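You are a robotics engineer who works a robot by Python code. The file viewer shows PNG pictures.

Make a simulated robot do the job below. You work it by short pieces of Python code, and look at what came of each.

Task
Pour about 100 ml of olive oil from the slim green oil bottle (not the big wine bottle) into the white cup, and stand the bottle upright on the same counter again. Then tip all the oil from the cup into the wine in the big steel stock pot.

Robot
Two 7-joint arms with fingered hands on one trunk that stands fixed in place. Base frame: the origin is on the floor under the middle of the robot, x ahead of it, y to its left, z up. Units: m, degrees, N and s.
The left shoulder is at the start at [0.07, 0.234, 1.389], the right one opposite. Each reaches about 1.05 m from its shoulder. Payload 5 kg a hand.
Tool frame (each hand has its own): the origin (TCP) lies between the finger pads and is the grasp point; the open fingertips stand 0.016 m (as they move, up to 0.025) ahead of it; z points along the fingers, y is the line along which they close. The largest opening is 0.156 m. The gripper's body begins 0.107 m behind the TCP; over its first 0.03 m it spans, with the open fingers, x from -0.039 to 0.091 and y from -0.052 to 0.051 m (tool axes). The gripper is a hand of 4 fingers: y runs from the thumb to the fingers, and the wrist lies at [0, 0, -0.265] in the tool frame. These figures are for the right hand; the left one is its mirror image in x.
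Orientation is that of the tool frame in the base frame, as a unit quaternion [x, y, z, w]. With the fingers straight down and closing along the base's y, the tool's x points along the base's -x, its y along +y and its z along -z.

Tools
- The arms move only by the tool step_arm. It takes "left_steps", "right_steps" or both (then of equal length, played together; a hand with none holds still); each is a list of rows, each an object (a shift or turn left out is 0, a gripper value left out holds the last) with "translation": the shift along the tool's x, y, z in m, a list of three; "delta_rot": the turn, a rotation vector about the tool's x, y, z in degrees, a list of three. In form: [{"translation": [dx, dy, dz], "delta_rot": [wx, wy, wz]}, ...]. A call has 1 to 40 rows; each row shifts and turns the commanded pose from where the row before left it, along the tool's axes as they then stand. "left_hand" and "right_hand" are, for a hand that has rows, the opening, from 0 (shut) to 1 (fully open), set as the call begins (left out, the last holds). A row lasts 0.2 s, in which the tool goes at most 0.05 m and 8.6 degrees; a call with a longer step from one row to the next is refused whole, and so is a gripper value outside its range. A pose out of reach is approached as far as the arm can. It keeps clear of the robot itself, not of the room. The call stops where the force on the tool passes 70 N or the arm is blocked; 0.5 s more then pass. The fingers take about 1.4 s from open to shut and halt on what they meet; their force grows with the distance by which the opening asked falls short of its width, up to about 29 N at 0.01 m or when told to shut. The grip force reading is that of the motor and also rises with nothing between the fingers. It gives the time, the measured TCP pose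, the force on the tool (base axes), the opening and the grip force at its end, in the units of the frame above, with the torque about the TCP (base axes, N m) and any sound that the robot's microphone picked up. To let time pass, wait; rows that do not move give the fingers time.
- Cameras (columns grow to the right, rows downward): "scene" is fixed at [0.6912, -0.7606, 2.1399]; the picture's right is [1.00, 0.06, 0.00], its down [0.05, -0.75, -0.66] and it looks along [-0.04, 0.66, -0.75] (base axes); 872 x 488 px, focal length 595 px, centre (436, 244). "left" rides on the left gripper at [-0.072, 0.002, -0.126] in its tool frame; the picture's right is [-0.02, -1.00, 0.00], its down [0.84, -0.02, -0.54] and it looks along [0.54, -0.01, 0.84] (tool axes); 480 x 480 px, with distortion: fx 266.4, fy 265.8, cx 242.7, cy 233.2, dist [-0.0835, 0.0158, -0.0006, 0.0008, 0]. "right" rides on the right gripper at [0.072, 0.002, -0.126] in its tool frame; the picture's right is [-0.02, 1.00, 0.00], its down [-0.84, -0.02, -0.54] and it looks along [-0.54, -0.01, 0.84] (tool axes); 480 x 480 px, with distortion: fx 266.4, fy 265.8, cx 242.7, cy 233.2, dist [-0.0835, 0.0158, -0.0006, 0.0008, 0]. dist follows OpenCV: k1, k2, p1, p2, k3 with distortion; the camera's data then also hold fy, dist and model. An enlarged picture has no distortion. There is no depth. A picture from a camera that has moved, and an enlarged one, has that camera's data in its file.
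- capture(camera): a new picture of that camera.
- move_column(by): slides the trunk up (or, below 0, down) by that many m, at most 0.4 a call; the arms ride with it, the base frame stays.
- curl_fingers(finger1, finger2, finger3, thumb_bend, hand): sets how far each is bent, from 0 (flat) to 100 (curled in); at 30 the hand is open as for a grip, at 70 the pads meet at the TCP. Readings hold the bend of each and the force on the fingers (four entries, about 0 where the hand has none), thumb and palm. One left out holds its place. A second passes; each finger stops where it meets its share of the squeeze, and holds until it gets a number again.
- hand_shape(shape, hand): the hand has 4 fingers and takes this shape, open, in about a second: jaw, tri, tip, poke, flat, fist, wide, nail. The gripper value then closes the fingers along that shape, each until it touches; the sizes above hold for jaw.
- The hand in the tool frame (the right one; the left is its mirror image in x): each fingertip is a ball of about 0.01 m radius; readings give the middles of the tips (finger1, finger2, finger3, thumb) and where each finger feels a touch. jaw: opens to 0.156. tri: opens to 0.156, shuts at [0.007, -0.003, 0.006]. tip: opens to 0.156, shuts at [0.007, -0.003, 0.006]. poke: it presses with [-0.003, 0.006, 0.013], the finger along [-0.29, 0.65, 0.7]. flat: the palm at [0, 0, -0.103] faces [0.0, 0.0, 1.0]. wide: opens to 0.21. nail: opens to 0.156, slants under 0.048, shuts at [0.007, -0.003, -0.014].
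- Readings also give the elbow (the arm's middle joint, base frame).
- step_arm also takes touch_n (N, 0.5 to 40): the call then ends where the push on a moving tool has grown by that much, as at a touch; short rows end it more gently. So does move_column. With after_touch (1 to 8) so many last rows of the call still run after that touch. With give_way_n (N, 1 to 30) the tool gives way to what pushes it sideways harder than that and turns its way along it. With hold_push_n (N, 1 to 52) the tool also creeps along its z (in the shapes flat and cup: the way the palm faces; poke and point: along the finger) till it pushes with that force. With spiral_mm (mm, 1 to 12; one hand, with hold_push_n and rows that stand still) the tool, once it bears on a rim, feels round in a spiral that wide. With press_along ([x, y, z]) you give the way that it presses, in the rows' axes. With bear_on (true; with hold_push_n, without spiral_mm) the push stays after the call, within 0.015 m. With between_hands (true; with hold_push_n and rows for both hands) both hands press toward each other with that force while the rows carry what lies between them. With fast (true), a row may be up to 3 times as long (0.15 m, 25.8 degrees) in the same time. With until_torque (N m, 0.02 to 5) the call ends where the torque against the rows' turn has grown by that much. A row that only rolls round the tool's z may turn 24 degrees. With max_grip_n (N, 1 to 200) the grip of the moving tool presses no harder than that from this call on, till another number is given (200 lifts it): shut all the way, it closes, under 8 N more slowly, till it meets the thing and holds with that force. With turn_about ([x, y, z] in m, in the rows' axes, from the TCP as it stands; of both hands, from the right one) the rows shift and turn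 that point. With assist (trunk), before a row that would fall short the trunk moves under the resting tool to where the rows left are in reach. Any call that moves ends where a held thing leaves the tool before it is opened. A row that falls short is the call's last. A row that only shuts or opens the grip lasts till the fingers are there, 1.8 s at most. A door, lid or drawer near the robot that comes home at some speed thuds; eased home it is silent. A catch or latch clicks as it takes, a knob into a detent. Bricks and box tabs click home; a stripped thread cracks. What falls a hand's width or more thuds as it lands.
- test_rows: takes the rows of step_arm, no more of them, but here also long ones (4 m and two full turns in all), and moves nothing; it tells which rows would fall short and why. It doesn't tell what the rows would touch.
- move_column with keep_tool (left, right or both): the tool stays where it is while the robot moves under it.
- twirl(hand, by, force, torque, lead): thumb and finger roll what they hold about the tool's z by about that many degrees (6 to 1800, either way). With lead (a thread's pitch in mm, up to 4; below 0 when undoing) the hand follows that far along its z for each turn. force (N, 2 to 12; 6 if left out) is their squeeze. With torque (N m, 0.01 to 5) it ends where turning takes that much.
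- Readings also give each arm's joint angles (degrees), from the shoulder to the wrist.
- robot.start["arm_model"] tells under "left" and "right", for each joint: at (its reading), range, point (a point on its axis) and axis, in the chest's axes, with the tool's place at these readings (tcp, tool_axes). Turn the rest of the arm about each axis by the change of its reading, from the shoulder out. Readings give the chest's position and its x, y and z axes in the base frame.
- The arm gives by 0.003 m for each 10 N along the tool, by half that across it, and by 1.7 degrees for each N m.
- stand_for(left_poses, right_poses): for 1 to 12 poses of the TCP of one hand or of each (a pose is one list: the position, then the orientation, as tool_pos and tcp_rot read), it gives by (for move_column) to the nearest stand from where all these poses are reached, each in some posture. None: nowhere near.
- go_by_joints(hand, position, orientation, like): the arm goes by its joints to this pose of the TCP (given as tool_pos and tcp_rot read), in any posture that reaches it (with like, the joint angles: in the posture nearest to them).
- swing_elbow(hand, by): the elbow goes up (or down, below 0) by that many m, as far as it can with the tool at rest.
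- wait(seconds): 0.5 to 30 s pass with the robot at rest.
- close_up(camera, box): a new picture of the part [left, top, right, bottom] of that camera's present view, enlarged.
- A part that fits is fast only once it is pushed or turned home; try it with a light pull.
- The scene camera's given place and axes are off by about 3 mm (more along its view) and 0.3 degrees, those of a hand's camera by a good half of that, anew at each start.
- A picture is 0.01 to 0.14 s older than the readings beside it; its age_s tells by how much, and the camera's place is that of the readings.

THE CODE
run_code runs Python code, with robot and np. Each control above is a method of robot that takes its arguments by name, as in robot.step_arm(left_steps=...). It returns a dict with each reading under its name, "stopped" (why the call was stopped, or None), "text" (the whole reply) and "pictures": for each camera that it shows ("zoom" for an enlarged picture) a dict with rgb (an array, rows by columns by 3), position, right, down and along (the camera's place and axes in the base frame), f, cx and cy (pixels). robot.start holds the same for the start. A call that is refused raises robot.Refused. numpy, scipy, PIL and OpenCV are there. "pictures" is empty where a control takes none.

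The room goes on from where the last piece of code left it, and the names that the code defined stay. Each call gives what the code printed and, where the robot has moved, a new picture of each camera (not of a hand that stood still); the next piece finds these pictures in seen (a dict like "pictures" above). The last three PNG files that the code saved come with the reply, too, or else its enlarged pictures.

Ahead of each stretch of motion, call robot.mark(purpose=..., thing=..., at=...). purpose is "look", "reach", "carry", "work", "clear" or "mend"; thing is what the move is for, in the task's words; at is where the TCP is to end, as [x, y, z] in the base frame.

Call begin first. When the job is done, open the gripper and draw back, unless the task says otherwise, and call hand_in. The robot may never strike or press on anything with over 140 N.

Request:
begin()

```text
The code runs in /workdir/runs/start0.
clock: 0.0
left_tool_pos: [0.564, 0.1987, 1.4384]
left_tcp_rot: [0.0, 1.0, 0.0, 0.0]
left_wrist_force: [0.5, 0.1, -0.2]
left_wrist_torque: [-0.01, 0.03, 0.01]
left_width: 0.1561
left_gripper_force: 0.1
left_shape: jaw
left_bend: [30.0, 30.0, 30.0, 30.0]
left_finger forces: [0.1, 0.0, 0.1, 0.0, 0.0, 0.0]
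left_fingertips: [[-0.0216, 0.0877, 0.007], [0.0215, 0.0879, 0.0057], [0.0221, -0.0879, 0.0057], [-0.0221, -0.0885, 0.0065]]
left_joint angles: [-22.4, 142.1, 49.9, 99.7, 138.8, -93.6, 134.5]
left_elbow: [0.2018, 0.4299, 1.6524]
right_tool_pos: [0.5093, -0.1629, 1.4385]
right_tcp_rot: [0.0, 1.0, 0.0, 0.0]
right_wrist_force: [0.4, 0.0, -0.1]
right_wrist_torque: [0.0, 0.01, 0.02]
right_width: 0.1557
right_gripper_force: 0.1
right_shape: jaw
right_bend: [30.0, 30.0, 30.0, 30.0]
right_finger forces: [0.1, 0.0, 0.0, 0.0, 0.0, 0.1]
right_fingertips: [[0.0218, 0.0868, 0.0064], [-0.0229, 0.0866, 0.0062], [-0.0225, -0.0865, 0.0059], [0.0221, -0.0875, 0.0056]]
right_joint angles: [-12.9, 146.7, 31.2, 96.3, -35.0, 89.8, 119.4]
right_elbow: [0.1649, -0.4129, 1.6765]
trunk travel left (down, up): [-0.775, 0.165]
chest position: [-0.0005, -0.0001, 1.3892]
chest axes: [[1.0, -0.0002, -0.0001], [0.0002, 1.0, 0.0], [0.0001, 0.0, 1.0]]
at 0 s; pictures: scene, right, left
```

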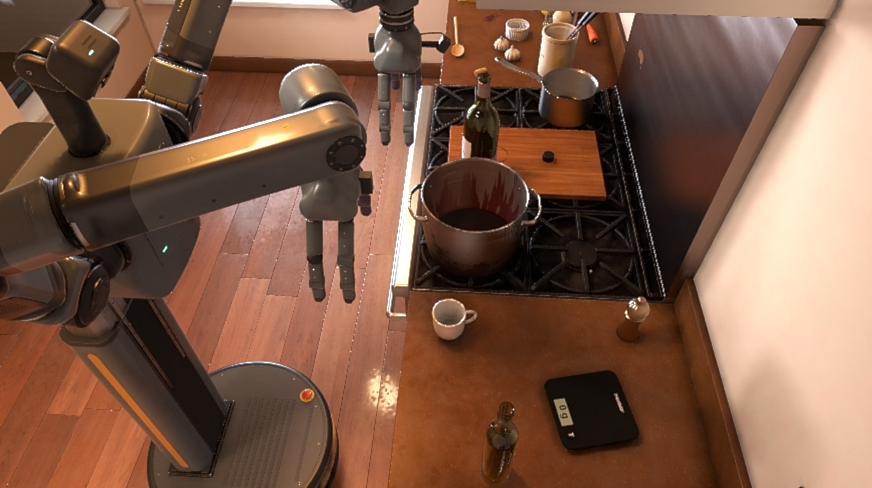

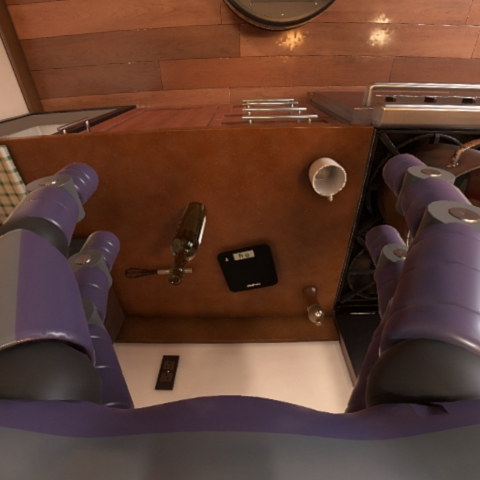

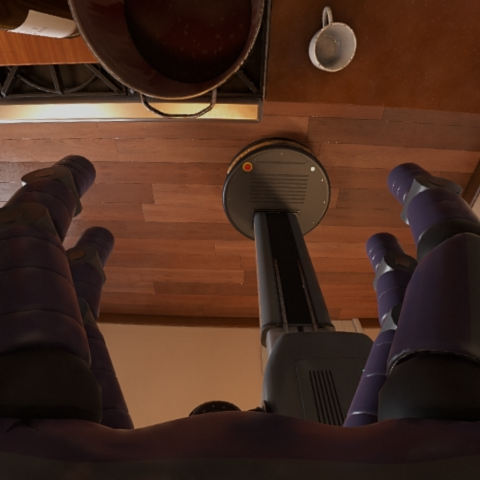

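```python
import pickle, PIL.Image as I
print(robot.start.keys())
for k,v in robot.start['pictures'].items():
    print(k,{a:b for a,b in v.items() if a!='rgb'})
print(robot.start['arm_model'])
def save(p,n): I.fromarray(np.asarray(p['rgb']).astype('uint8')).save(n)
Z={}
def zoom(cam,box,name):
    r=robot.close_up(camera=cam,box=box); p=r['pictures']['zoom']; Z[name]=p; save(p,name+'.png'); print(name,p['rgb'].shape,{a:b for a,b in p.items() if a!='rgb'}); return p
zoom('scene',[400,270,680,488],'s1')
zoom('scene',[460,388,560,488],'s2')
zoom('right',[110,130,370,340],'r1')
```

```text
dict_keys(['stopped', 'text', 'clock', 'left_tool_pos', 'left_tcp_rot', 'left_wrist_force', 'left_wrist_torque', 'left_width', 'left_gripper_force', 'left_shape', 'left_bend', 'left_finger forces', 'left_fingertips', 'left_joint angles', 'left_elbow', 'right_tool_pos', 'right_tcp_rot', 'right_wrist_force', 'right_wrist_torque', 'right_width', 'right_gripper_force', 'right_shape', 'right_bend', 'right_finger forces', 'right_fingertips', 'right_joint angles', 'right_elbow', 'trunk travel left (down, up)', 'chest position', 'chest axes', 'pictures', 'arm_model'])
scene {'position': array([ 0.6912, -0.7606,  2.1399]), 'right': array([0.9981, 0.0611, 0.    ]), 'down': array([ 0.046 , -0.7518, -0.6578]), 'along': array([-0.0402,  0.6565, -0.7532]), 'f': 595.3, 'cx': 436.0, 'cy': 244.0, 'age_s': 0.045}
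right {'position': array([ 0.4373, -0.1607,  1.5673]), 'right': array([2.520e-02, 9.997e-01, 3.000e-04]), 'down': array([ 0.8387, -0.0213,  0.5441]), 'along': array([ 0.544 , -0.0135, -0.8389]), 'f': 266.4, 'cx': 242.7, 'cy': 233.2, 'fy': 265.8, 'dist': array([-0.0835,  0.0158, -0.0006,  0.0008,  0.    ]), 'model': 'radial', 'age_s': 0.039}
left {'position': array([0.6364, 0.2026, 1.5657]), 'right': array([ 2.470e-02, -9.997e-01, -6.000e-04]), 'down': array([-0.8387, -0.021 ,  0.5442]), 'along': array([-0.5441, -0.0128, -0.8389]), 'f': 266.4, 'cx': 242.7, 'cy': 233.2, 'fy': 265.8, 'dist': array([-0.0835,  0.0158, -0.0006,  0.0008,  0.    ]), 'model': 'radial', 'age_s': 0.017}
{'left': {'at': [-22.41, 142.09, 49.94, 99.71, 138.78, -93.62, 134.5], 'range': [[-66.0, 170.0], [-23.0, 147.0], [-147.0, 147.0], [2.0, 144.0], [-164.0, 164.0], [-115.0, 115.0], [-172.0, 172.0]], 'point': [[0.0698, 0.157, 0.0001], [0.0698, 0.2336, 0.0001], [0.1015, 0.2984, 0.077], [0.2009, 0.4297, 0.2627], [0.3112, 0.3517, 0.2959], [0.5634, 0.1993, 0.3143], [0.5635, 0.1993, 0.2593]], 'axis': [[0.0, -1.0, 0.0], [0.9246, 0.0, -0.381], [-0.3006, -0.6144, -0.7295], [0.557, 0.5078, -0.6572], [-0.7124, 0.6989, -0.0637], [-0.7003, -0.7138, -0.0005], [-0.0008, 0.0, 1.0]], 'slides': [False, False, False, False, False, False, False], 'tcp': [0.5636, 0.1993, 0.0497], 'tool_axes': [[-1.0, -0.0008, -0.0008], [-0.0008, 1.0, 0.0], [0.0008, 0.0, -1.0]]}, 'right': {'at': [-12.94, 146.68, 31.23, 96.32, -35.02, 89.76, 119.42], 'range': [[-66.0, 170.0], [-23.0, 147.0], [-147.0, 147.0], [2.0, 144.0], [-164.0, 164.0], [-115.0, 115.0], [-172.0, 172.0]], 'point': [[0.0698, -0.157, 0.0001], [0.0698, -0.2336, 0.0001], [0.0895, -0.2915, 0.0859], [0.165, -0.4124, 0.2891], [0.2921, -0.3623, 0.3155], [0.5091, -0.1621, 0.3143], [0.5091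, -0.1621, 0.2593]], 'axis': [[0.0, -1.0, 0.0], [-0.9746, 0.0, 0.2238], [0.187, -0.5493, 0.8144], [-0.4002, 0.7145, 0.5739], [0.8711, 0.4911, -0.004], [-0.4911, 0.8711, 0.0], [0.0001, 0.0, -1.0]], 'slides': [False, False, False, False, False, False, False], 'tcp': [0.5092, -0.1621, 0.0497], 'tool_axes': [[-1.0, 0.0002, -0.0001], [0.0002, 1.0, 0.0], [0.0001, 0.0, -1.0]]}}
s1 (488, 872, 3) {'position': array([ 0.6912, -0.7606,  2.1399]), 'right': array([0.9981, 0.0611, 0.    ]), 'down': array([ 0.046 , -0.7518, -0.6578]), 'along': array([-0.0402,  0.6565, -0.7532]), 'f': 1332.5, 'cx': 203.2, 'cy': -58.2, 'age_s': 0.045}
s2 (488, 872, 3) {'position': array([ 0.6912, -0.7606,  2.1399]), 'right': array([0.9981, 0.0611, 0.    ]), 'down': array([ 0.046 , -0.7518, -0.6578]), 'along': array([-0.0402,  0.6565, -0.7532]), 'f': 2905.0, 'cx': 74.9, 'cy': -702.7, 'age_s': 0.045}
r1 (480, 480, 3) {'position': array([ 0.4373, -0.1607,  1.5673]), 'right': array([2.520e-02, 9.997e-01, 3.000e-04]), 'down': array([ 0.8387, -0.0213,  0.5441]), 'along': array([ 0.544 , -0.0135, -0.8389]), 'f': 475.5, 'cx': 245.5, 'cy': 236.2, 'age_s': 0.039}
at 0 s; pictures: s1.png, s2.png, r1.png
```

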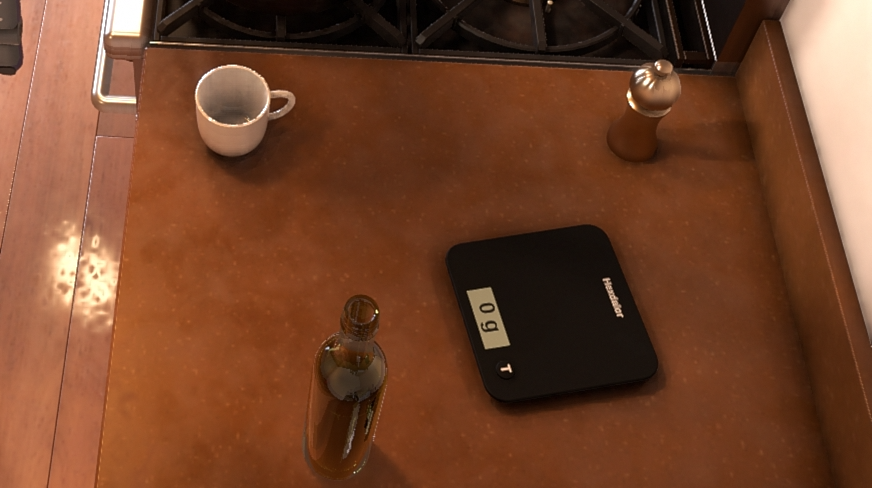

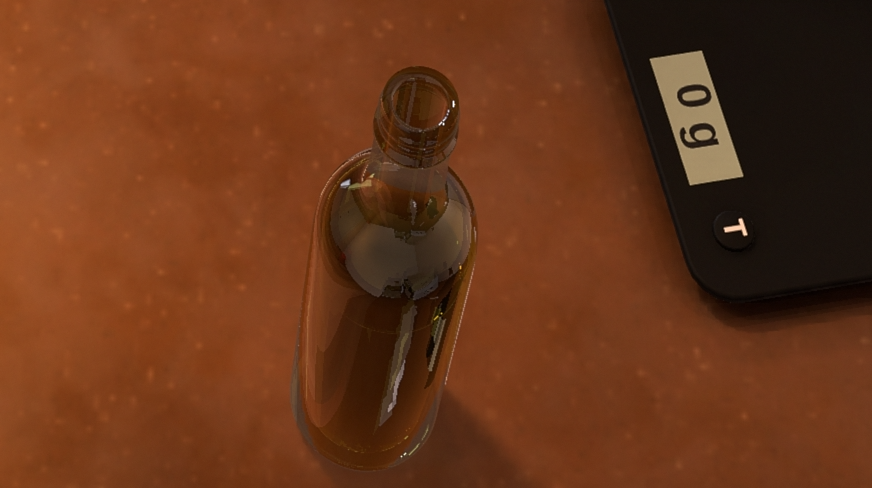

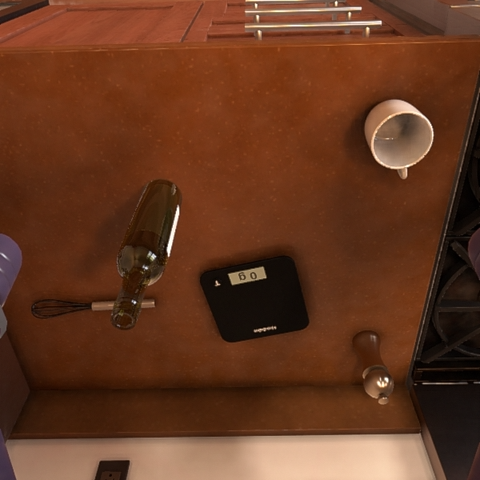

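```python
zoom('scene',[415,280,495,360],'s3')
zoom('right',[295,145,360,210],'r2')
zoom('left',[295,5,375,85],'l2')
```

```text
s3 (488, 872, 3) {'position': array([ 0.6912, -0.7606,  2.1399]), 'right': array([0.9981, 0.0611, 0.    ]), 'down': array([ 0.046 , -0.7518, -0.6578]), 'along': array([-0.0402,  0.6565, -0.7532]), 'f': 3631.2, 'cx': 320.1, 'cy': -219.6, 'age_s': 0.045}
r2 (480, 480, 3) {'position': array([ 0.4373, -0.1607,  1.5673]), 'right': array([2.520e-02, 9.997e-01, 3.000e-04]), 'down': array([ 0.8387, -0.0213,  0.5441]), 'along': array([ 0.544 , -0.0135, -0.8389]), 'f': 1890.8, 'cx': -372.5, 'cy': 644.0, 'age_s': 0.039}
l2 (480, 480, 3) {'position': array([0.6364, 0.2026, 1.5657]), 'right': array([ 2.470e-02, -9.997e-01, -6.000e-04]), 'down': array([-0.8387, -0.021 ,  0.5442]), 'along': array([-0.5441, -0.0128, -0.8389]), 'f': 1363.8, 'cx': -262.0, 'cy': 1261.8, 'age_s': 0.017}
at 0 s; pictures: s3.png, r2.png, l2.png
```

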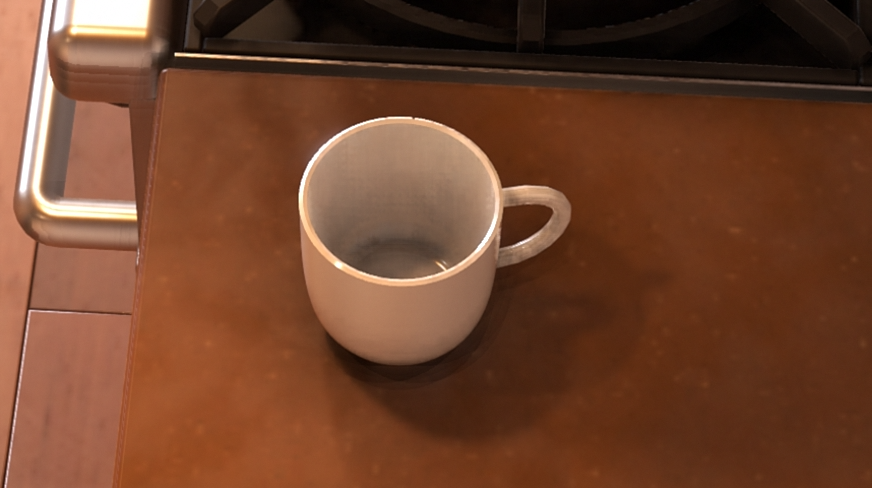

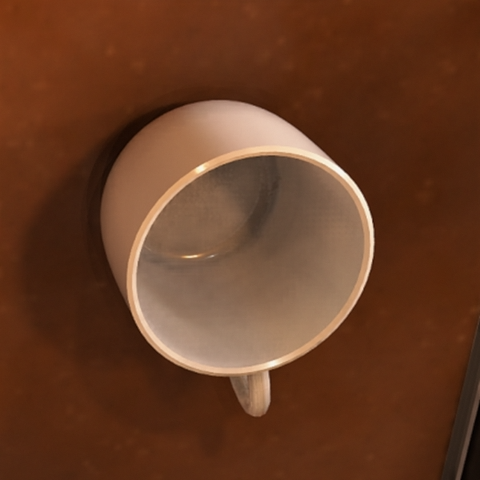

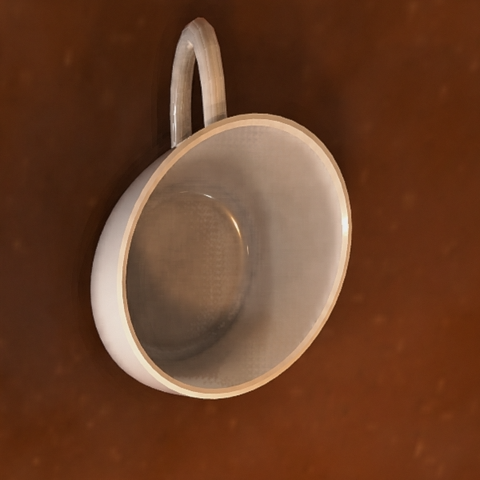

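```python
zoom('right',[140,195,240,295],'r3')
zoom('right',[205,225,290,310],'r4')
zoom('scene',[380,60,660,310],'s4')
```

```text
r3 (480, 480, 3) {'position': array([ 0.4373, -0.1607,  1.5673]), 'right': array([2.520e-02, 9.997e-01, 3.000e-04]), 'down': array([ 0.8387, -0.0213,  0.5441]), 'along': array([ 0.544 , -0.0135, -0.8389]), 'f': 1254.2, 'cx': 492.6, 'cy': 182.8, 'age_s': 0.039}
r4 (480, 480, 3) {'position': array([ 0.4373, -0.1607,  1.5673]), 'right': array([2.520e-02, 9.997e-01, 3.000e-04]), 'down': array([ 0.8387, -0.0213,  0.5441]), 'along': array([ 0.544 , -0.0135, -0.8389]), 'f': 1486.1, 'cx': 212.9, 'cy': 46.1, 'age_s': 0.039}
s4 (488, 872, 3) {'position': array([ 0.6912, -0.7606,  2.1399]), 'right': array([0.9981, 0.0611, 0.    ]), 'down': array([ 0.046 , -0.7518, -0.6578]), 'along': array([-0.0402,  0.6565, -0.7532]), 'f': 1162.0, 'cx': 272.0, 'cy': 359.2, 'age_s': 0.045}
at 0 s; pictures: r3.png, r4.png, s4.png
```

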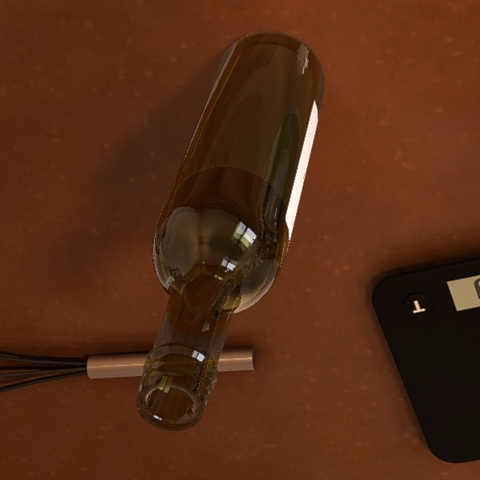

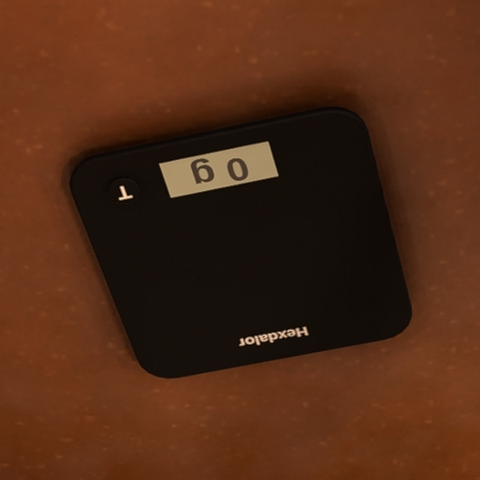

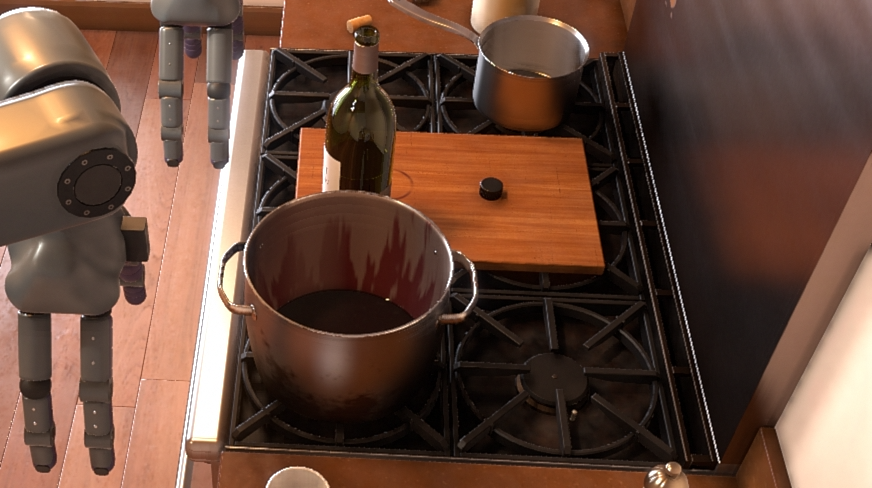

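```python
import cv2
from scipy.optimize import least_squares
from scipy.spatial.transform import Rotation as Rot
np.set_printoptions(precision=4,suppress=True)
def ray(p,u,v):
    if 'dist' in p and p['dist'] is not None:
        K=np.array([[p['f'],0,p['cx']],[0,p.get('fy',p['f']),p['cy']],[0,0,1.]])
        x,y=cv2.undistortPoints(np.array([[[u,v]]],float),K,np.array(p['dist']))[0,0]
    else: x=(u-p['cx'])/p['f']; y=(v-p['cy'])/p['f']
    d=np.array(p['right'])*x+np.array(p['down'])*y+np.array(p['along']); return np.array(p['position']),d/np.linalg.norm(d)
def proj(p,X):
    X=np.atleast_2d(X)-p['position']; x=X@p['right']/(X@p['along']); y=X@p['down']/(X@p['along'])
    if 'dist' in p and p['dist'] is not None:
        k1,k2,p1,p2,k3=p['dist']; r2=x*x+y*y; s=1+k1*r2+k2*r2*r2
        x,y=x*s+2*p1*x*y+p2*(r2+2*x*x),y*s+p1*(r2+2*y*y)+2*p2*x*y
    return np.stack([p['cx']+p['f']*x,p['cy']+p.get('fy',p['f'])*y],1)
def tri(*obs):
    A=np.zeros((3,3));b=np.zeros(3);R=[]
    for p,u,v in obs:
        o,d=ray(p,u,v);M=np.eye(3)-np.outer(d,d);A+=M;b+=M@o;R.append((o,M))
    X=np.linalg.solve(A,b);return X,[round(float(np.linalg.norm(M@(X-o))),4) for o,M in R]
def onz(p,u,v,z):
    o,d=ray(p,u,v);return o+d*(z-o[2])/d[2]
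def circ(obs,x0):
    def f(x):
        r=[]
        for p,pts in obs:
            for u,v in pts:
                q=onz(p,u,v,x[2]); r.append(np.hypot(q[0]-x[0],q[1]-x[1])-x[3])
        return r
    s=least_squares(f,x0);return s.x,np.abs(s.fun).max()
cuprim=[(Z['s3'],[(299,200),(400,117),(503,203),(400,286),(330,143),(474,145),(326,256),(472,260)]),
 (Z['r2'],[(127,280),(270,146),(375,245),(235,376),(175,186),(345,172),(335,327),(150,342)]),
 (Z['l2'],[(122,280),(255,113),(352,225),(210,399),(170,153),(325,147),(310,345),(145,367)])]
print('cup rim',circ(cuprim,[.7,0,1,.04]))
for o in cuprim: print(circ([cuprim[0],o],[.7,0,1,.04]))
print('mouth',tri((Z['s2'],420,103),(Z['r3'],168,407)))
print('T',tri((Z['s2'],735,229),(Z['r4'],125,191)))
print('disp',tri((Z['s2'],650,58),(Z['r4'],269,141)),tri((Z['s2'],690,185),(Z['r4'],159,163)),tri((Z['s2'],743,177),(Z['r4'],170,198)),tri((Z['s2'],702,51),(Z['r4'],278,176)))
print('logo',tri((Z['s1'],613,298),(Z['r4'],274,336)))
print('corner',tri((Z['s3'],164,70),(Z['r1'],478,38)))
```

```text
cup rim (array([0.6733, 0.0342, 0.9865, 0.0391]), np.float64(0.0017752800927109125))
(array([ 0.6912, -0.7606,  2.1399,  0.    ]), np.float64(8.491394264292934e-09))
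(array([0.6737, 0.0362, 0.9833, 0.0391]), np.float64(0.0009948634569047418))
(array([0.6736, 0.0336, 0.9867, 0.039 ]), np.float64(0.0009749168512554335))
mouth (array([ 0.7835, -0.2999,  1.1935]), [0.0002, 0.0002])
T (array([ 0.9441, -0.2214,  0.9291]), [0.0001, 0.0001])
disp (array([ 0.9132, -0.1426,  0.9277]), [0.0001, 0.0001]) (array([ 0.9265, -0.202 ,  0.9278]), [0.0, 0.0]) (array([ 0.9499, -0.1972,  0.9287]), [0.0002, 0.0002]) (array([ 0.9369, -0.1378,  0.9279]), [0.0001, 0.0001])
logo (array([ 1.056 , -0.1407,  0.9269]), [0.0007, 0.0007])
corner (array([0.5676, 0.1409, 0.9114]), [0.0042, 0.0042])
at 0 s; pictures: none, as the robot has not moved
```

```python
zoom('scene',[400,145,550,290],'s5')
zoom('left',[60,0,280,130],'l3')
zoom('scene',[470,395,530,488],'s6')
from PIL import ImageDraw
def enh(p,g=0.6,s=2):
    a=(255*(np.asarray(p['rgb'])/255.)**g).astype('uint8');return I.fromarray(a).resize((a.shape[1]*s,a.shape[0]*s),I.LANCZOS)
a=enh(Z['r3']);b=enh(Z['s2']).crop((500,0,1100,976))
im=I.new('RGB',(1560,976));im.paste(a,(0,0));im.paste(b,(960,0));im.save('bt.png')
save(Z['s5'],'s5.png');save(Z['l3'],'l3.png')
```

```text
s5 (488, 872, 3) {'position': array([ 0.6912, -0.7606,  2.1399]), 'right': array([0.9981, 0.0611, 0.    ]), 'down': array([ 0.046 , -0.7518, -0.6578]), 'along': array([-0.0402,  0.6565, -0.7532]), 'f': 2003.4, 'cx': 304.7, 'cy': 333.2, 'age_s': 0.045}
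l3 (480, 480, 3) {'position': array([0.6364, 0.2026, 1.5657]), 'right': array([ 0.0247, -0.9997, -0.0006]), 'down': array([-0.8387, -0.021 ,  0.5442]), 'along': array([-0.5441, -0.0128, -0.8389]), 'f': 531.6, 'cx': 401.0, 'cy': 556.8, 'age_s': 0.017}
s6 (488, 872, 3) {'position': array([ 0.6912, -0.7606,  2.1399]), 'right': array([0.9981, 0.0611, 0.    ]), 'down': array([ 0.046 , -0.7518, -0.6578]), 'along': array([-0.0402,  0.6565, -0.7532]), 'f': 3123.6, 'cx': 100.2, 'cy': -792.3, 'age_s': 0.045}
at 0 s; pictures: bt.png, s5.png, l3.png
```

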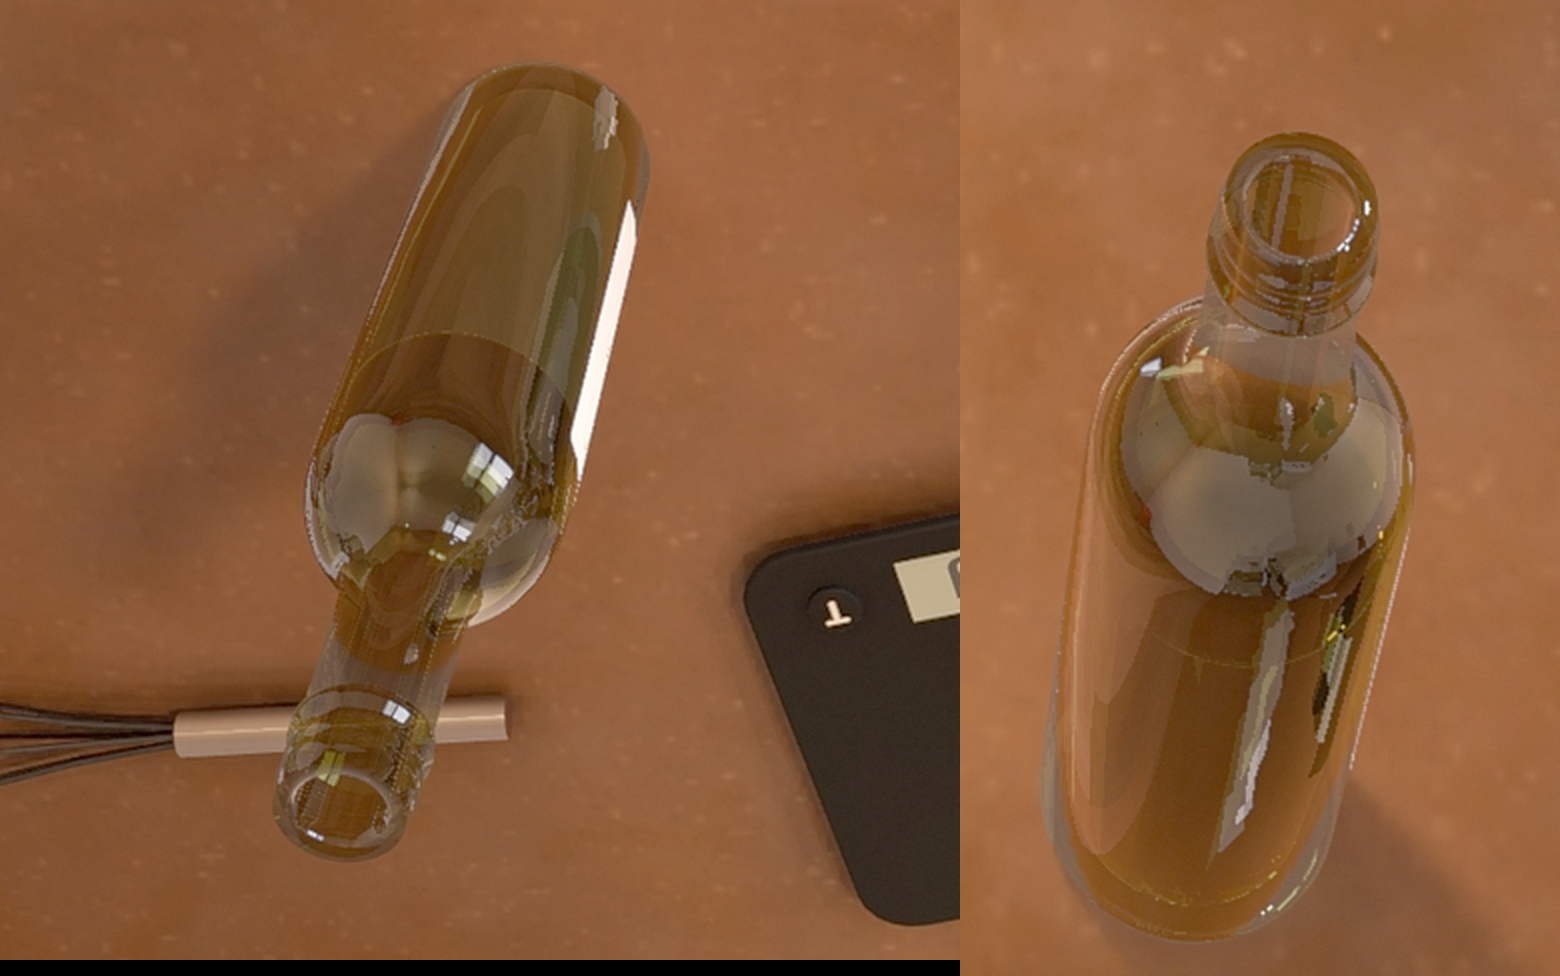

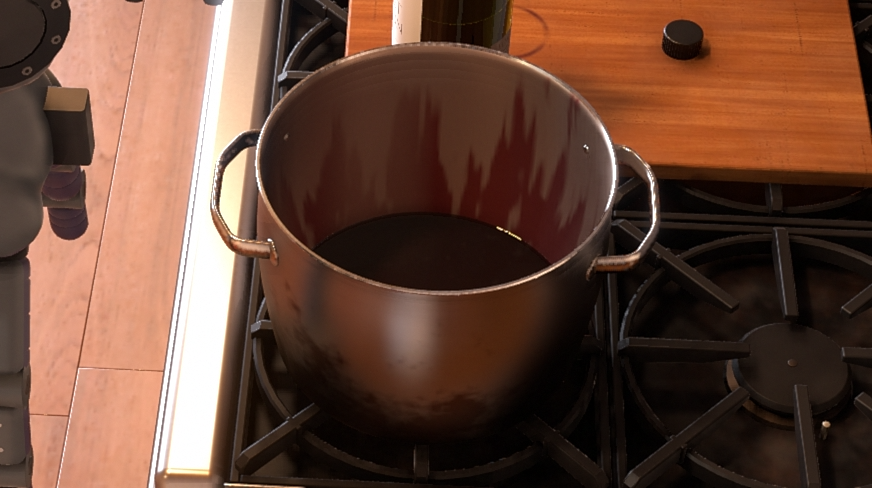

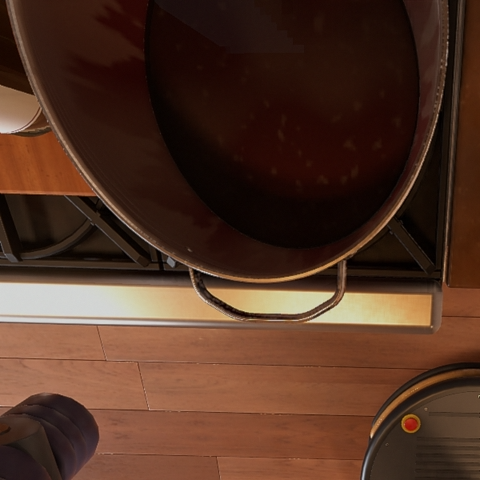

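```python
pot=circ([(Z['s5'],[(256,165),(436,43),(617,170),(436,293),(310,76),(560,78),(310,257),(560,259)]),
          (Z['l3'],[(6,0),(38,105),(100,200),(190,268),(265,282),(350,257),(420,170),(448,40)])],[.72,.3,1.13,.12]);print('pot',pot)
wine=circ([(Z['s5'],[(314,249),(420,212),(550,263),(360,222),(500,230)]),(Z['l3'],[(144,40),(170,150),(230,226),(300,248),(380,208),(418,120)])],[.72,.3,1.,.12]);print('wine',wine)
print('wine bottle top',tri((Z['s4'],366,32),(Z['s4'],366,32.01)) if 0 else onz(Z['s4'],366,32,1.27))
s2=lambda u,v:((u-960+500)/2,v/2); r3=lambda u,v:(u/2,v/2)
print('level',circ([(Z['s2'],[s2(1150,633),s2(1200,660),s2(1250,667),s2(1300,658),s2(1340,632)]),(Z['r3'],[r3(365,357),r3(400,338),r3(440,332),r3(500,345),r3(550,385)])],[.78,-.3,1.05,.028]))
print('mouth',circ([(Z['s2'],[s2(1295,131),s2(1222,200),s2(1379,205),s2(1243,152),s2(1355,155)]),(Z['r3'],[r3(275,810),r3(340,862),r3(406,825),r3(295,848),r3(385,850)])],[.78,-.3,1.19,.014]))
# body: silhouette tangent rays -> distance to the vertical axis
def axdist(p,u,v,c):
    o,d=ray(p,u,v);n=np.array([-d[1],d[0]]);n/=np.linalg.norm(n);t=((np.array(c)-o[:2])@d[:2])/(d[:2]@d[:2]);return (np.array(c)-o[:2])@n,(o+t*d)[2]
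sil=[(Z['s2'],s2(1088,440)),(Z['s2'],s2(1060,660)),(Z['s2'],s2(1410,510)),(Z['s2'],s2(1365,710)),(Z['r3'],r3(428,160)),(Z['r3'],r3(320,430)),(Z['r3'],r3(640,220)),(Z['r3'],r3(582,480))]
s=least_squares(lambda x:[abs(axdist(p,*uv,x[:2])[0])-x[2] for p,uv in sil],[.7835,-.3,.03]);print('body',s.x,s.fun,[round(axdist(p,*uv,s.x[:2])[1],3) for p,uv in sil])
def ring(c,z,r,n=90):
    t=np.linspace(0,2*np.pi,n);return np.stack([c[0]+r*np.cos(t),c[1]+r*np.sin(t),np.full(n,z)],1)
def overlay(p,curves,s=2,g=.6):
    im=enh(p,g,s);d=ImageDraw.Draw(im)
    for c in curves: d.line([tuple(q*s) for q in proj(p,c)],fill=(0,255,0),width=1)
    return im
B=s.x[:2]
cur=[ring(B,z,r) for z,r in [(.91,.031),(1.09,.031),(1.125,.015),(1.1935,.0135)]]
a=overlay(Z['r3'],cur);b=overlay(Z['s2'],cur).crop((500,0,1100,976))
im=I.new('RGB',(1560,976));im.paste(a,(0,0));im.paste(b,(960,0));im.save('bt.png')
C=(.6733,.034)
cur=[ring(C,z,r) for z,r in [(.91,.024),(.925,.033),(.95,.038),(.9865,.039)]]
a=overlay(Z['r2'],cur,1);b=overlay(Z['s3'],cur,1).crop((200,0,680,480));c=overlay(Z['l2'],cur,1)
im=I.new('RGB',(1440,480));im.paste(a,(0,0));im.paste(b,(480,0));im.paste(c,(960,0));im.save('cp.png')
for uv in [(445,247),(600,222),(662,372),(492,405)]: print(onz(Z['s1'],*uv,.927))
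print('handle tip',tri((Z['s3'],570,208),(Z['r2'],257,415),(Z['l2'],199,19)))
```

```text
pot (array([0.7217, 0.3109, 1.1114, 0.1336]), np.float64(0.0031943125690016283))
wine (array([0.7246, 0.3108, 0.9323, 0.1222]), np.float64(0.0013041770008146436))
wine bottle top [0.7335 0.5767 1.27  ]
level (array([ 0.7828, -0.2999,  1.0585,  0.0284]), np.float64(0.0004683653946513308))
mouth (array([ 0.7836, -0.2993,  1.1935,  0.0134]), np.float64(0.0007051388250141483))
body [ 0.7844 -0.2988  0.031 ] [ 0.0001 -0.0008 -0.0008  0.0003  0.0001  0.0006 -0.      0.0006] [np.float64(1.08), np.float64(0.973), np.float64(1.084), np.float64(0.987), np.float64(0.94), np.float64(1.076), np.float64(0.937), np.float64(1.066)]
[ 0.8944 -0.0958  0.927 ]
[ 1.054  -0.0578  0.927 ]
[ 1.091  -0.2144  0.927 ]
[ 0.9285 -0.2561  0.927 ]
handle tip (array([0.7395, 0.0531, 0.9609]), [0.0013, 0.0019, 0.0008])
at 0 s; pictures: bt.png, cp.png
```

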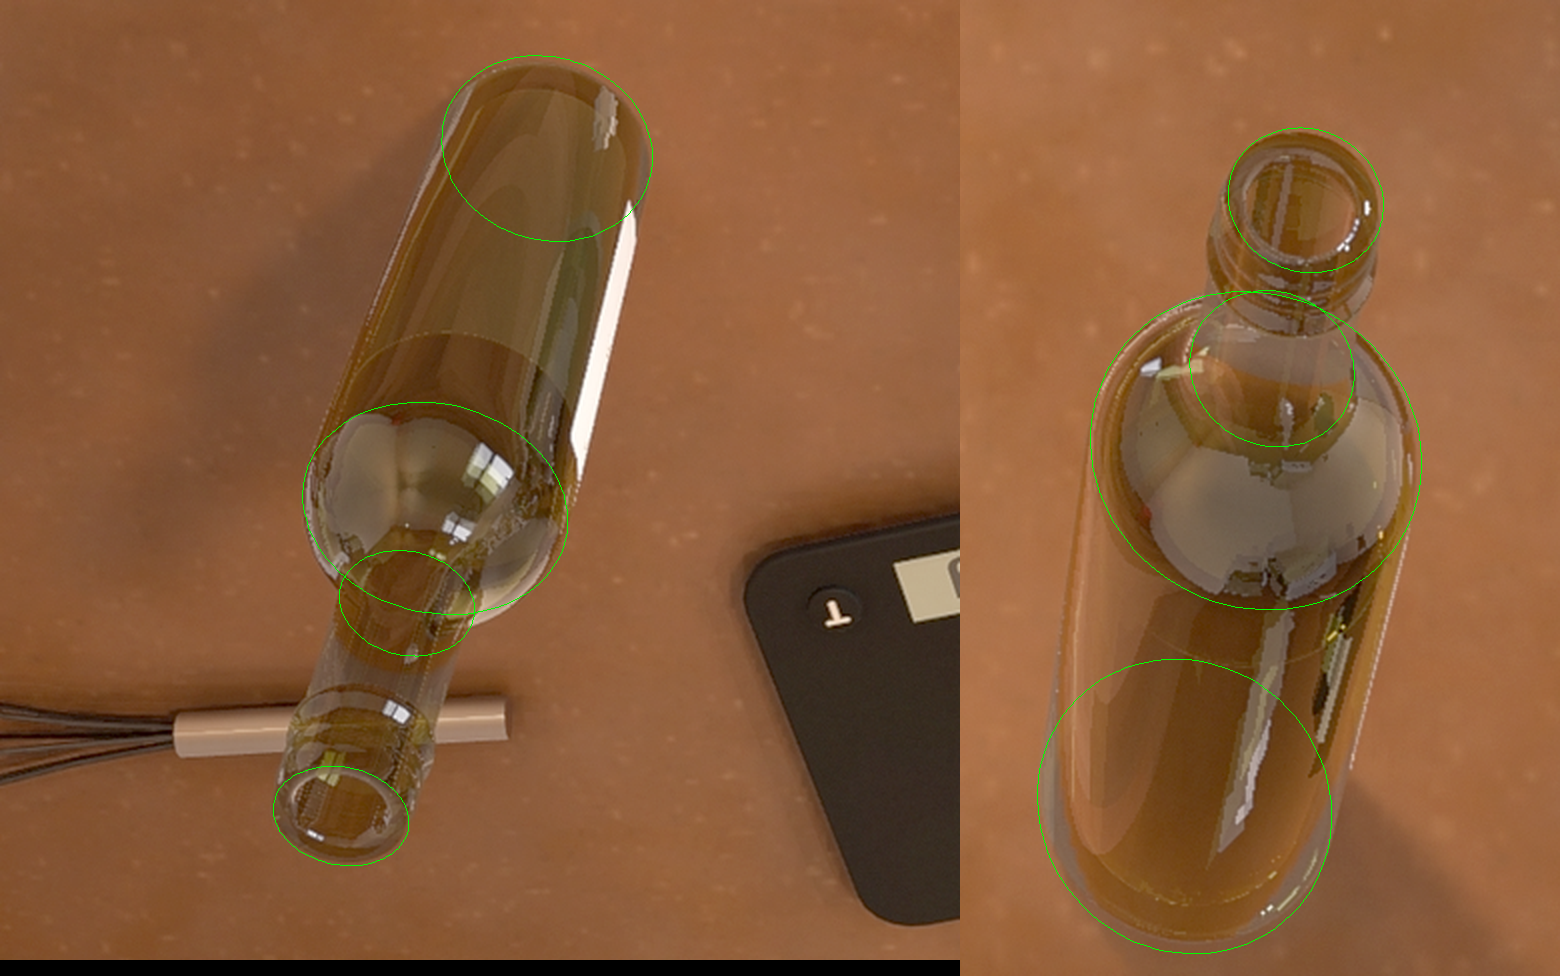

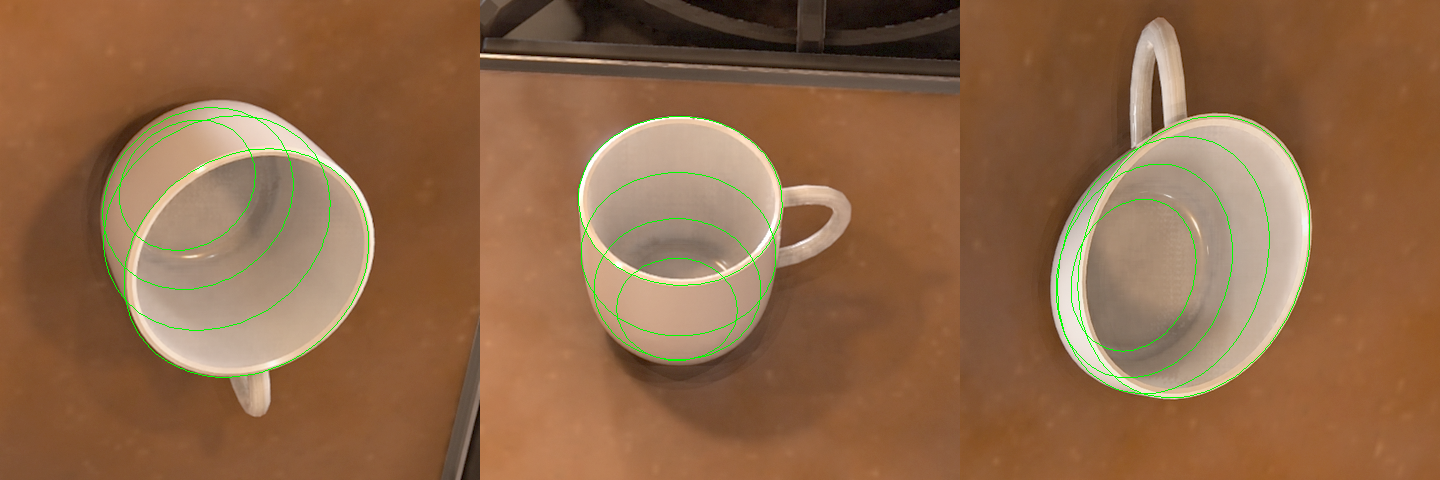

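```python
from scipy.spatial.transform import Slerp
from scipy.interpolate import CubicSpline, PchipInterpolator
for uv in [(33,307),(60,298),(60,318),(93,305),(156,303)]: print('whisk',onz(Z['r1'],*uv,.925))
print('pepper',tri((Z['s1'],663,68),(Z['r1'],384,401)))
ST=dict(robot.start)
def Rz(a): return Rot.from_euler('z',a,degrees=True)
def Ry(a): return Rot.from_euler('y',a,degrees=True)
def Rx(a): return Rot.from_euler('x',a,degrees=True)
def ori(yaw,pitch): return Rz(yaw)*Ry(90+pitch)     # fingers along yaw, pitched down; tool x down, y to the left
def meas(h,r=None):
    r=r or ST; return np.array(r[h+'_tool_pos'],float),Rot.from_quat(r[h+'_tcp_rot'])
def rows_of(start,poses):
    p,R=start;out=[]
    for q,Q in poses:
        out.append({'translation':[float(x) for x in R.inv().apply(np.array(q)-p)],'delta_rot':[float(x) for x in (R.inv()*Q).as_rotvec(degrees=True)]});p,R=np.array(q),Q
    return out
def ease(n,a=.25):
    t=(np.arange(n)+.5)/n; v=np.minimum(1,np.minimum(t,1-t)/a); v=np.sin(v*np.pi/2); return np.cumsum(v)/v.sum()
def path(keys,n=None,v=.035,w=6.5,a=.25):
    # smooth path through key poses
    from scipy.spatial.transform import RotationSpline
    P=np.array([k[0] for k in keys],float);Rs=Rot.concatenate([k[1] for k in keys])
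    d=[max(np.linalg.norm(P[i+1]-P[i])/v,np.degrees((Rs[i].inv()*Rs[i+1]).magnitude())/w,1e-3) for i in range(len(P)-1)]
    s=np.r_[0,np.cumsum(d)]
    if n is None: n=int(np.ceil(s[-1]*1.25))+1
    u=np.clip(ease(n,a)*s[-1],0,s[-1])
    if len(P)>2:
        pp=PchipInterpolator(s,P)(u)
        rv=np.array([(Rs[i]*Rs[0].inv()).as_rotvec() for i in range(len(P))])
        rr=Rot.from_rotvec(PchipInterpolator(s,rv)(u))*Rs[0]
    else: pp=P[0]+np.outer(u/s[-1],P[1]-P[0]); rr=Slerp(s,Rs)(u)
    return [(pp[i],rr[i]) for i in range(n)]
def mx(rows): return len(rows),round(max(np.linalg.norm(r['translation']) for r in rows),4),round(max(np.linalg.norm(r['delta_rot']) for r in rows),2)
CUP=np.array([.6735,.0345]);BOT=np.array([.7838,-.2993]);SC=np.array([1.0,-.154]);POT=np.array([.722,.311])
def P7(p,R): return [float(x) for x in p]+[float(x) for x in R.as_quat()]
for pit in (15,20,25,30):
    print(pit,robot.stand_for(left_poses=[P7([*CUP,.956],ori(0,pit)),P7([*SC,.973],ori(-24,pit)),P7([*SC,1.01],ori(-24,pit))],right_poses=[P7([*BOT,1.03],ori(0,0)),P7([1.0,-.33,1.03],Rx(-88)*ori(0,0))])['text'])
```

```text
whisk [ 0.9945 -0.5534  0.925 ]
whisk [ 0.975  -0.5003  0.925 ]
whisk [ 1.0219 -0.5115  0.925 ]
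whisk [ 0.9926 -0.4456  0.925 ]
whisk [ 0.9908 -0.3331  0.925 ]
pepper (array([1.1045, 0.0521, 1.0503]), [0.0021, 0.0021])
15 by: None
20 by: None
25 by: None
30 by: None
at 0 s; pictures: scene
```

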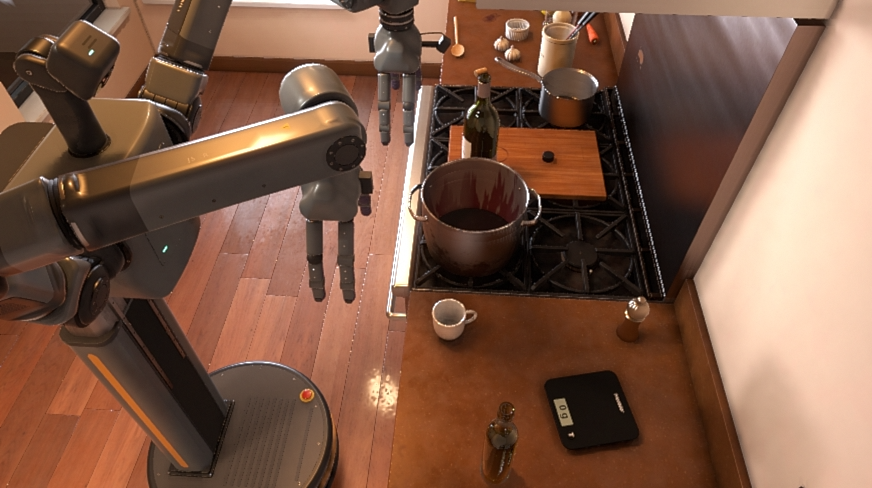

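```python
AM=robot.start['arm_model']
def fk(h,q,cz=1.3892,pts=False):
    m=AM[h];T=np.eye(4);out=[]
    for i in range(7):
        a=np.array(m['axis'][i]);a=a/np.linalg.norm(a);p=np.array(m['point'][i])
        out.append((T[:3,:3]@p+T[:3,3]+[0,0,cz],T[:3,:3]@a))
        R=Rot.from_rotvec(a*np.radians(q[i]-m['at'][i])).as_matrix();A=np.eye(4);A[:3,:3]=R;A[:3,3]=p-R@p;T=T@A
    pos=T[:3,:3]@np.array(m['tcp'])+T[:3,3]+[0,0,cz];R=Rot.from_matrix(T[:3,:3]@np.array(m['tool_axes']).T)
    return (pos,R,out) if pts else (pos,R)
def ik(h,p,R,q0,cz,it=60):
    q=np.array(q0,float);lo,hi=np.array(AM[h]['range']).T
    for _ in range(it):
        P,Q,o=fk(h,q,cz,True);e=np.r_[np.array(p)-P,.3*(R*Q.inv()).as_rotvec()]
        if np.linalg.norm(e)<2e-4:break
        J=np.array([np.r_[np.cross(a,P-c),.3*a] for c,a in o]).T
        dq=np.degrees(J.T@np.linalg.solve(J@J.T+1e-4*np.eye(6),e));dq*=min(1,15/np.abs(dq).max());q=np.clip(q+dq,lo+1,hi-1)
    return q,np.linalg.norm(e),o[3][0]
tests={'cup':('left',[*CUP,.956],ori(0,20)),'sc20':('left',[*SC,.973],ori(-24,20)),'sc10':('left',[*SC,.973],ori(-24,10)),'sc20n':('left',[.985,-.145,.973],ori(-24,20)),
'bot':('right',[*BOT,1.03],ori(0,0)),'pour':('right',[1.0,-.33,1.03],Rx(-88)*ori(0,0)),'rsc':('right',[*SC,.973],ori(5,20))}
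for k,(h,p,R) in tests.items():
    print(k,robot.stand_for(**{h+'_poses':[P7(p,R)]})['text'])
    for cz in (1.1,1.15,1.2):
        q,e,el=ik(h,p,R,AM[h]['at'],cz);print('   ',cz,q.round(0),round(e,4),el)
```

```text
cup by: 0.0
    1.1 [-65. 140.  66. 132.  13. -89. 171.] 0.2395 [0.3361 0.4379 1.2095]
    1.15 [-65. 142.  62. 131.   9. -92. 171.] 0.2878 [0.3437 0.4266 1.261 ]
    1.2 [-65. 145.  59. 129.   5. -96. 171.] 0.3389 [0.352  0.4129 1.3132]
sc20 by: None
    1.1 [-65. 146.  68.  77.  23. -33. 171.] 0.4463 [0.3544 0.4048 1.2195]
    1.15 [-65. 146.  69.  79.  17. -36. 171.] 0.487 [0.3544 0.4048 1.2696]
    1.2 [-65. 146.  68.  81.  11. -39. 171.] 0.5306 [0.3545 0.4049 1.3194]
sc10 by: -0.4
    1.1 [-65. 146.  74.  82.   3. -42. 171.] 0.5123 [0.3537 0.404  1.2225]
    1.15 [-65. 146.  72.  83.  -1. -45. 171.] 0.5521 [0.354  0.4042 1.2715]
    1.2 [-65. 146.  70.  85.  -4. -49. 171.] 0.5918 [0.3542 0.4045 1.3204]
sc20n by: -0.3
    1.1 [-65. 146.  68.  79.  22. -34. 171.] 0.4213 [0.3545 0.4048 1.2195]
    1.15 [-65. 146.  68.  81.  16. -37. 171.] 0.4646 [0.3544 0.4048 1.2696]
    1.2 [-65. 146.  68.  83.  11. -40. 171.] 0.5104 [0.3545 0.4049 1.3192]
bot by: 0.0
    1.1 [ -65.  105.   70.  120. -163.   43.  171.] 0.0512 [ 0.1861 -0.5641  1.1421]
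    1.15 [ -65.  106.   68.  121. -163.   43.  171.] 0.0779 [ 0.19   -0.5627  1.1924]
    1.2 [ -65.  107.   66.  121. -163.   44.  171.] 0.106 [ 0.1954 -0.5605  1.2437]
pour by: -0.3
    1.1 [ -65.  142.   52.   72. -163.   29.  127.] 0.1194 [ 0.344  -0.4291  1.2056]
    1.15 [ -63.  146.   29.   76. -163.   42.  153.] 0.2533 [ 0.3506 -0.4168  1.2603]
    1.2 [ -65.  146.   23.   78. -163.   50.  162.] 0.3277 [ 0.3531 -0.4195  1.2989]
rsc by: -0.3
    1.1 [-65. 146.  42.  73.  17. -24.  25.] 0.1353 [ 0.3553 -0.4118  1.2064]
    1.15 [-65. 146.  38.  71.   7. -24.  39.] 0.1757 [ 0.355  -0.4135  1.2544]
    1.2 [-65. 146.  34.  70.  -2. -25.  51.] 0.2223 [ 0.3546 -0.415   1.3028]
at 0 s; pictures: scene
```

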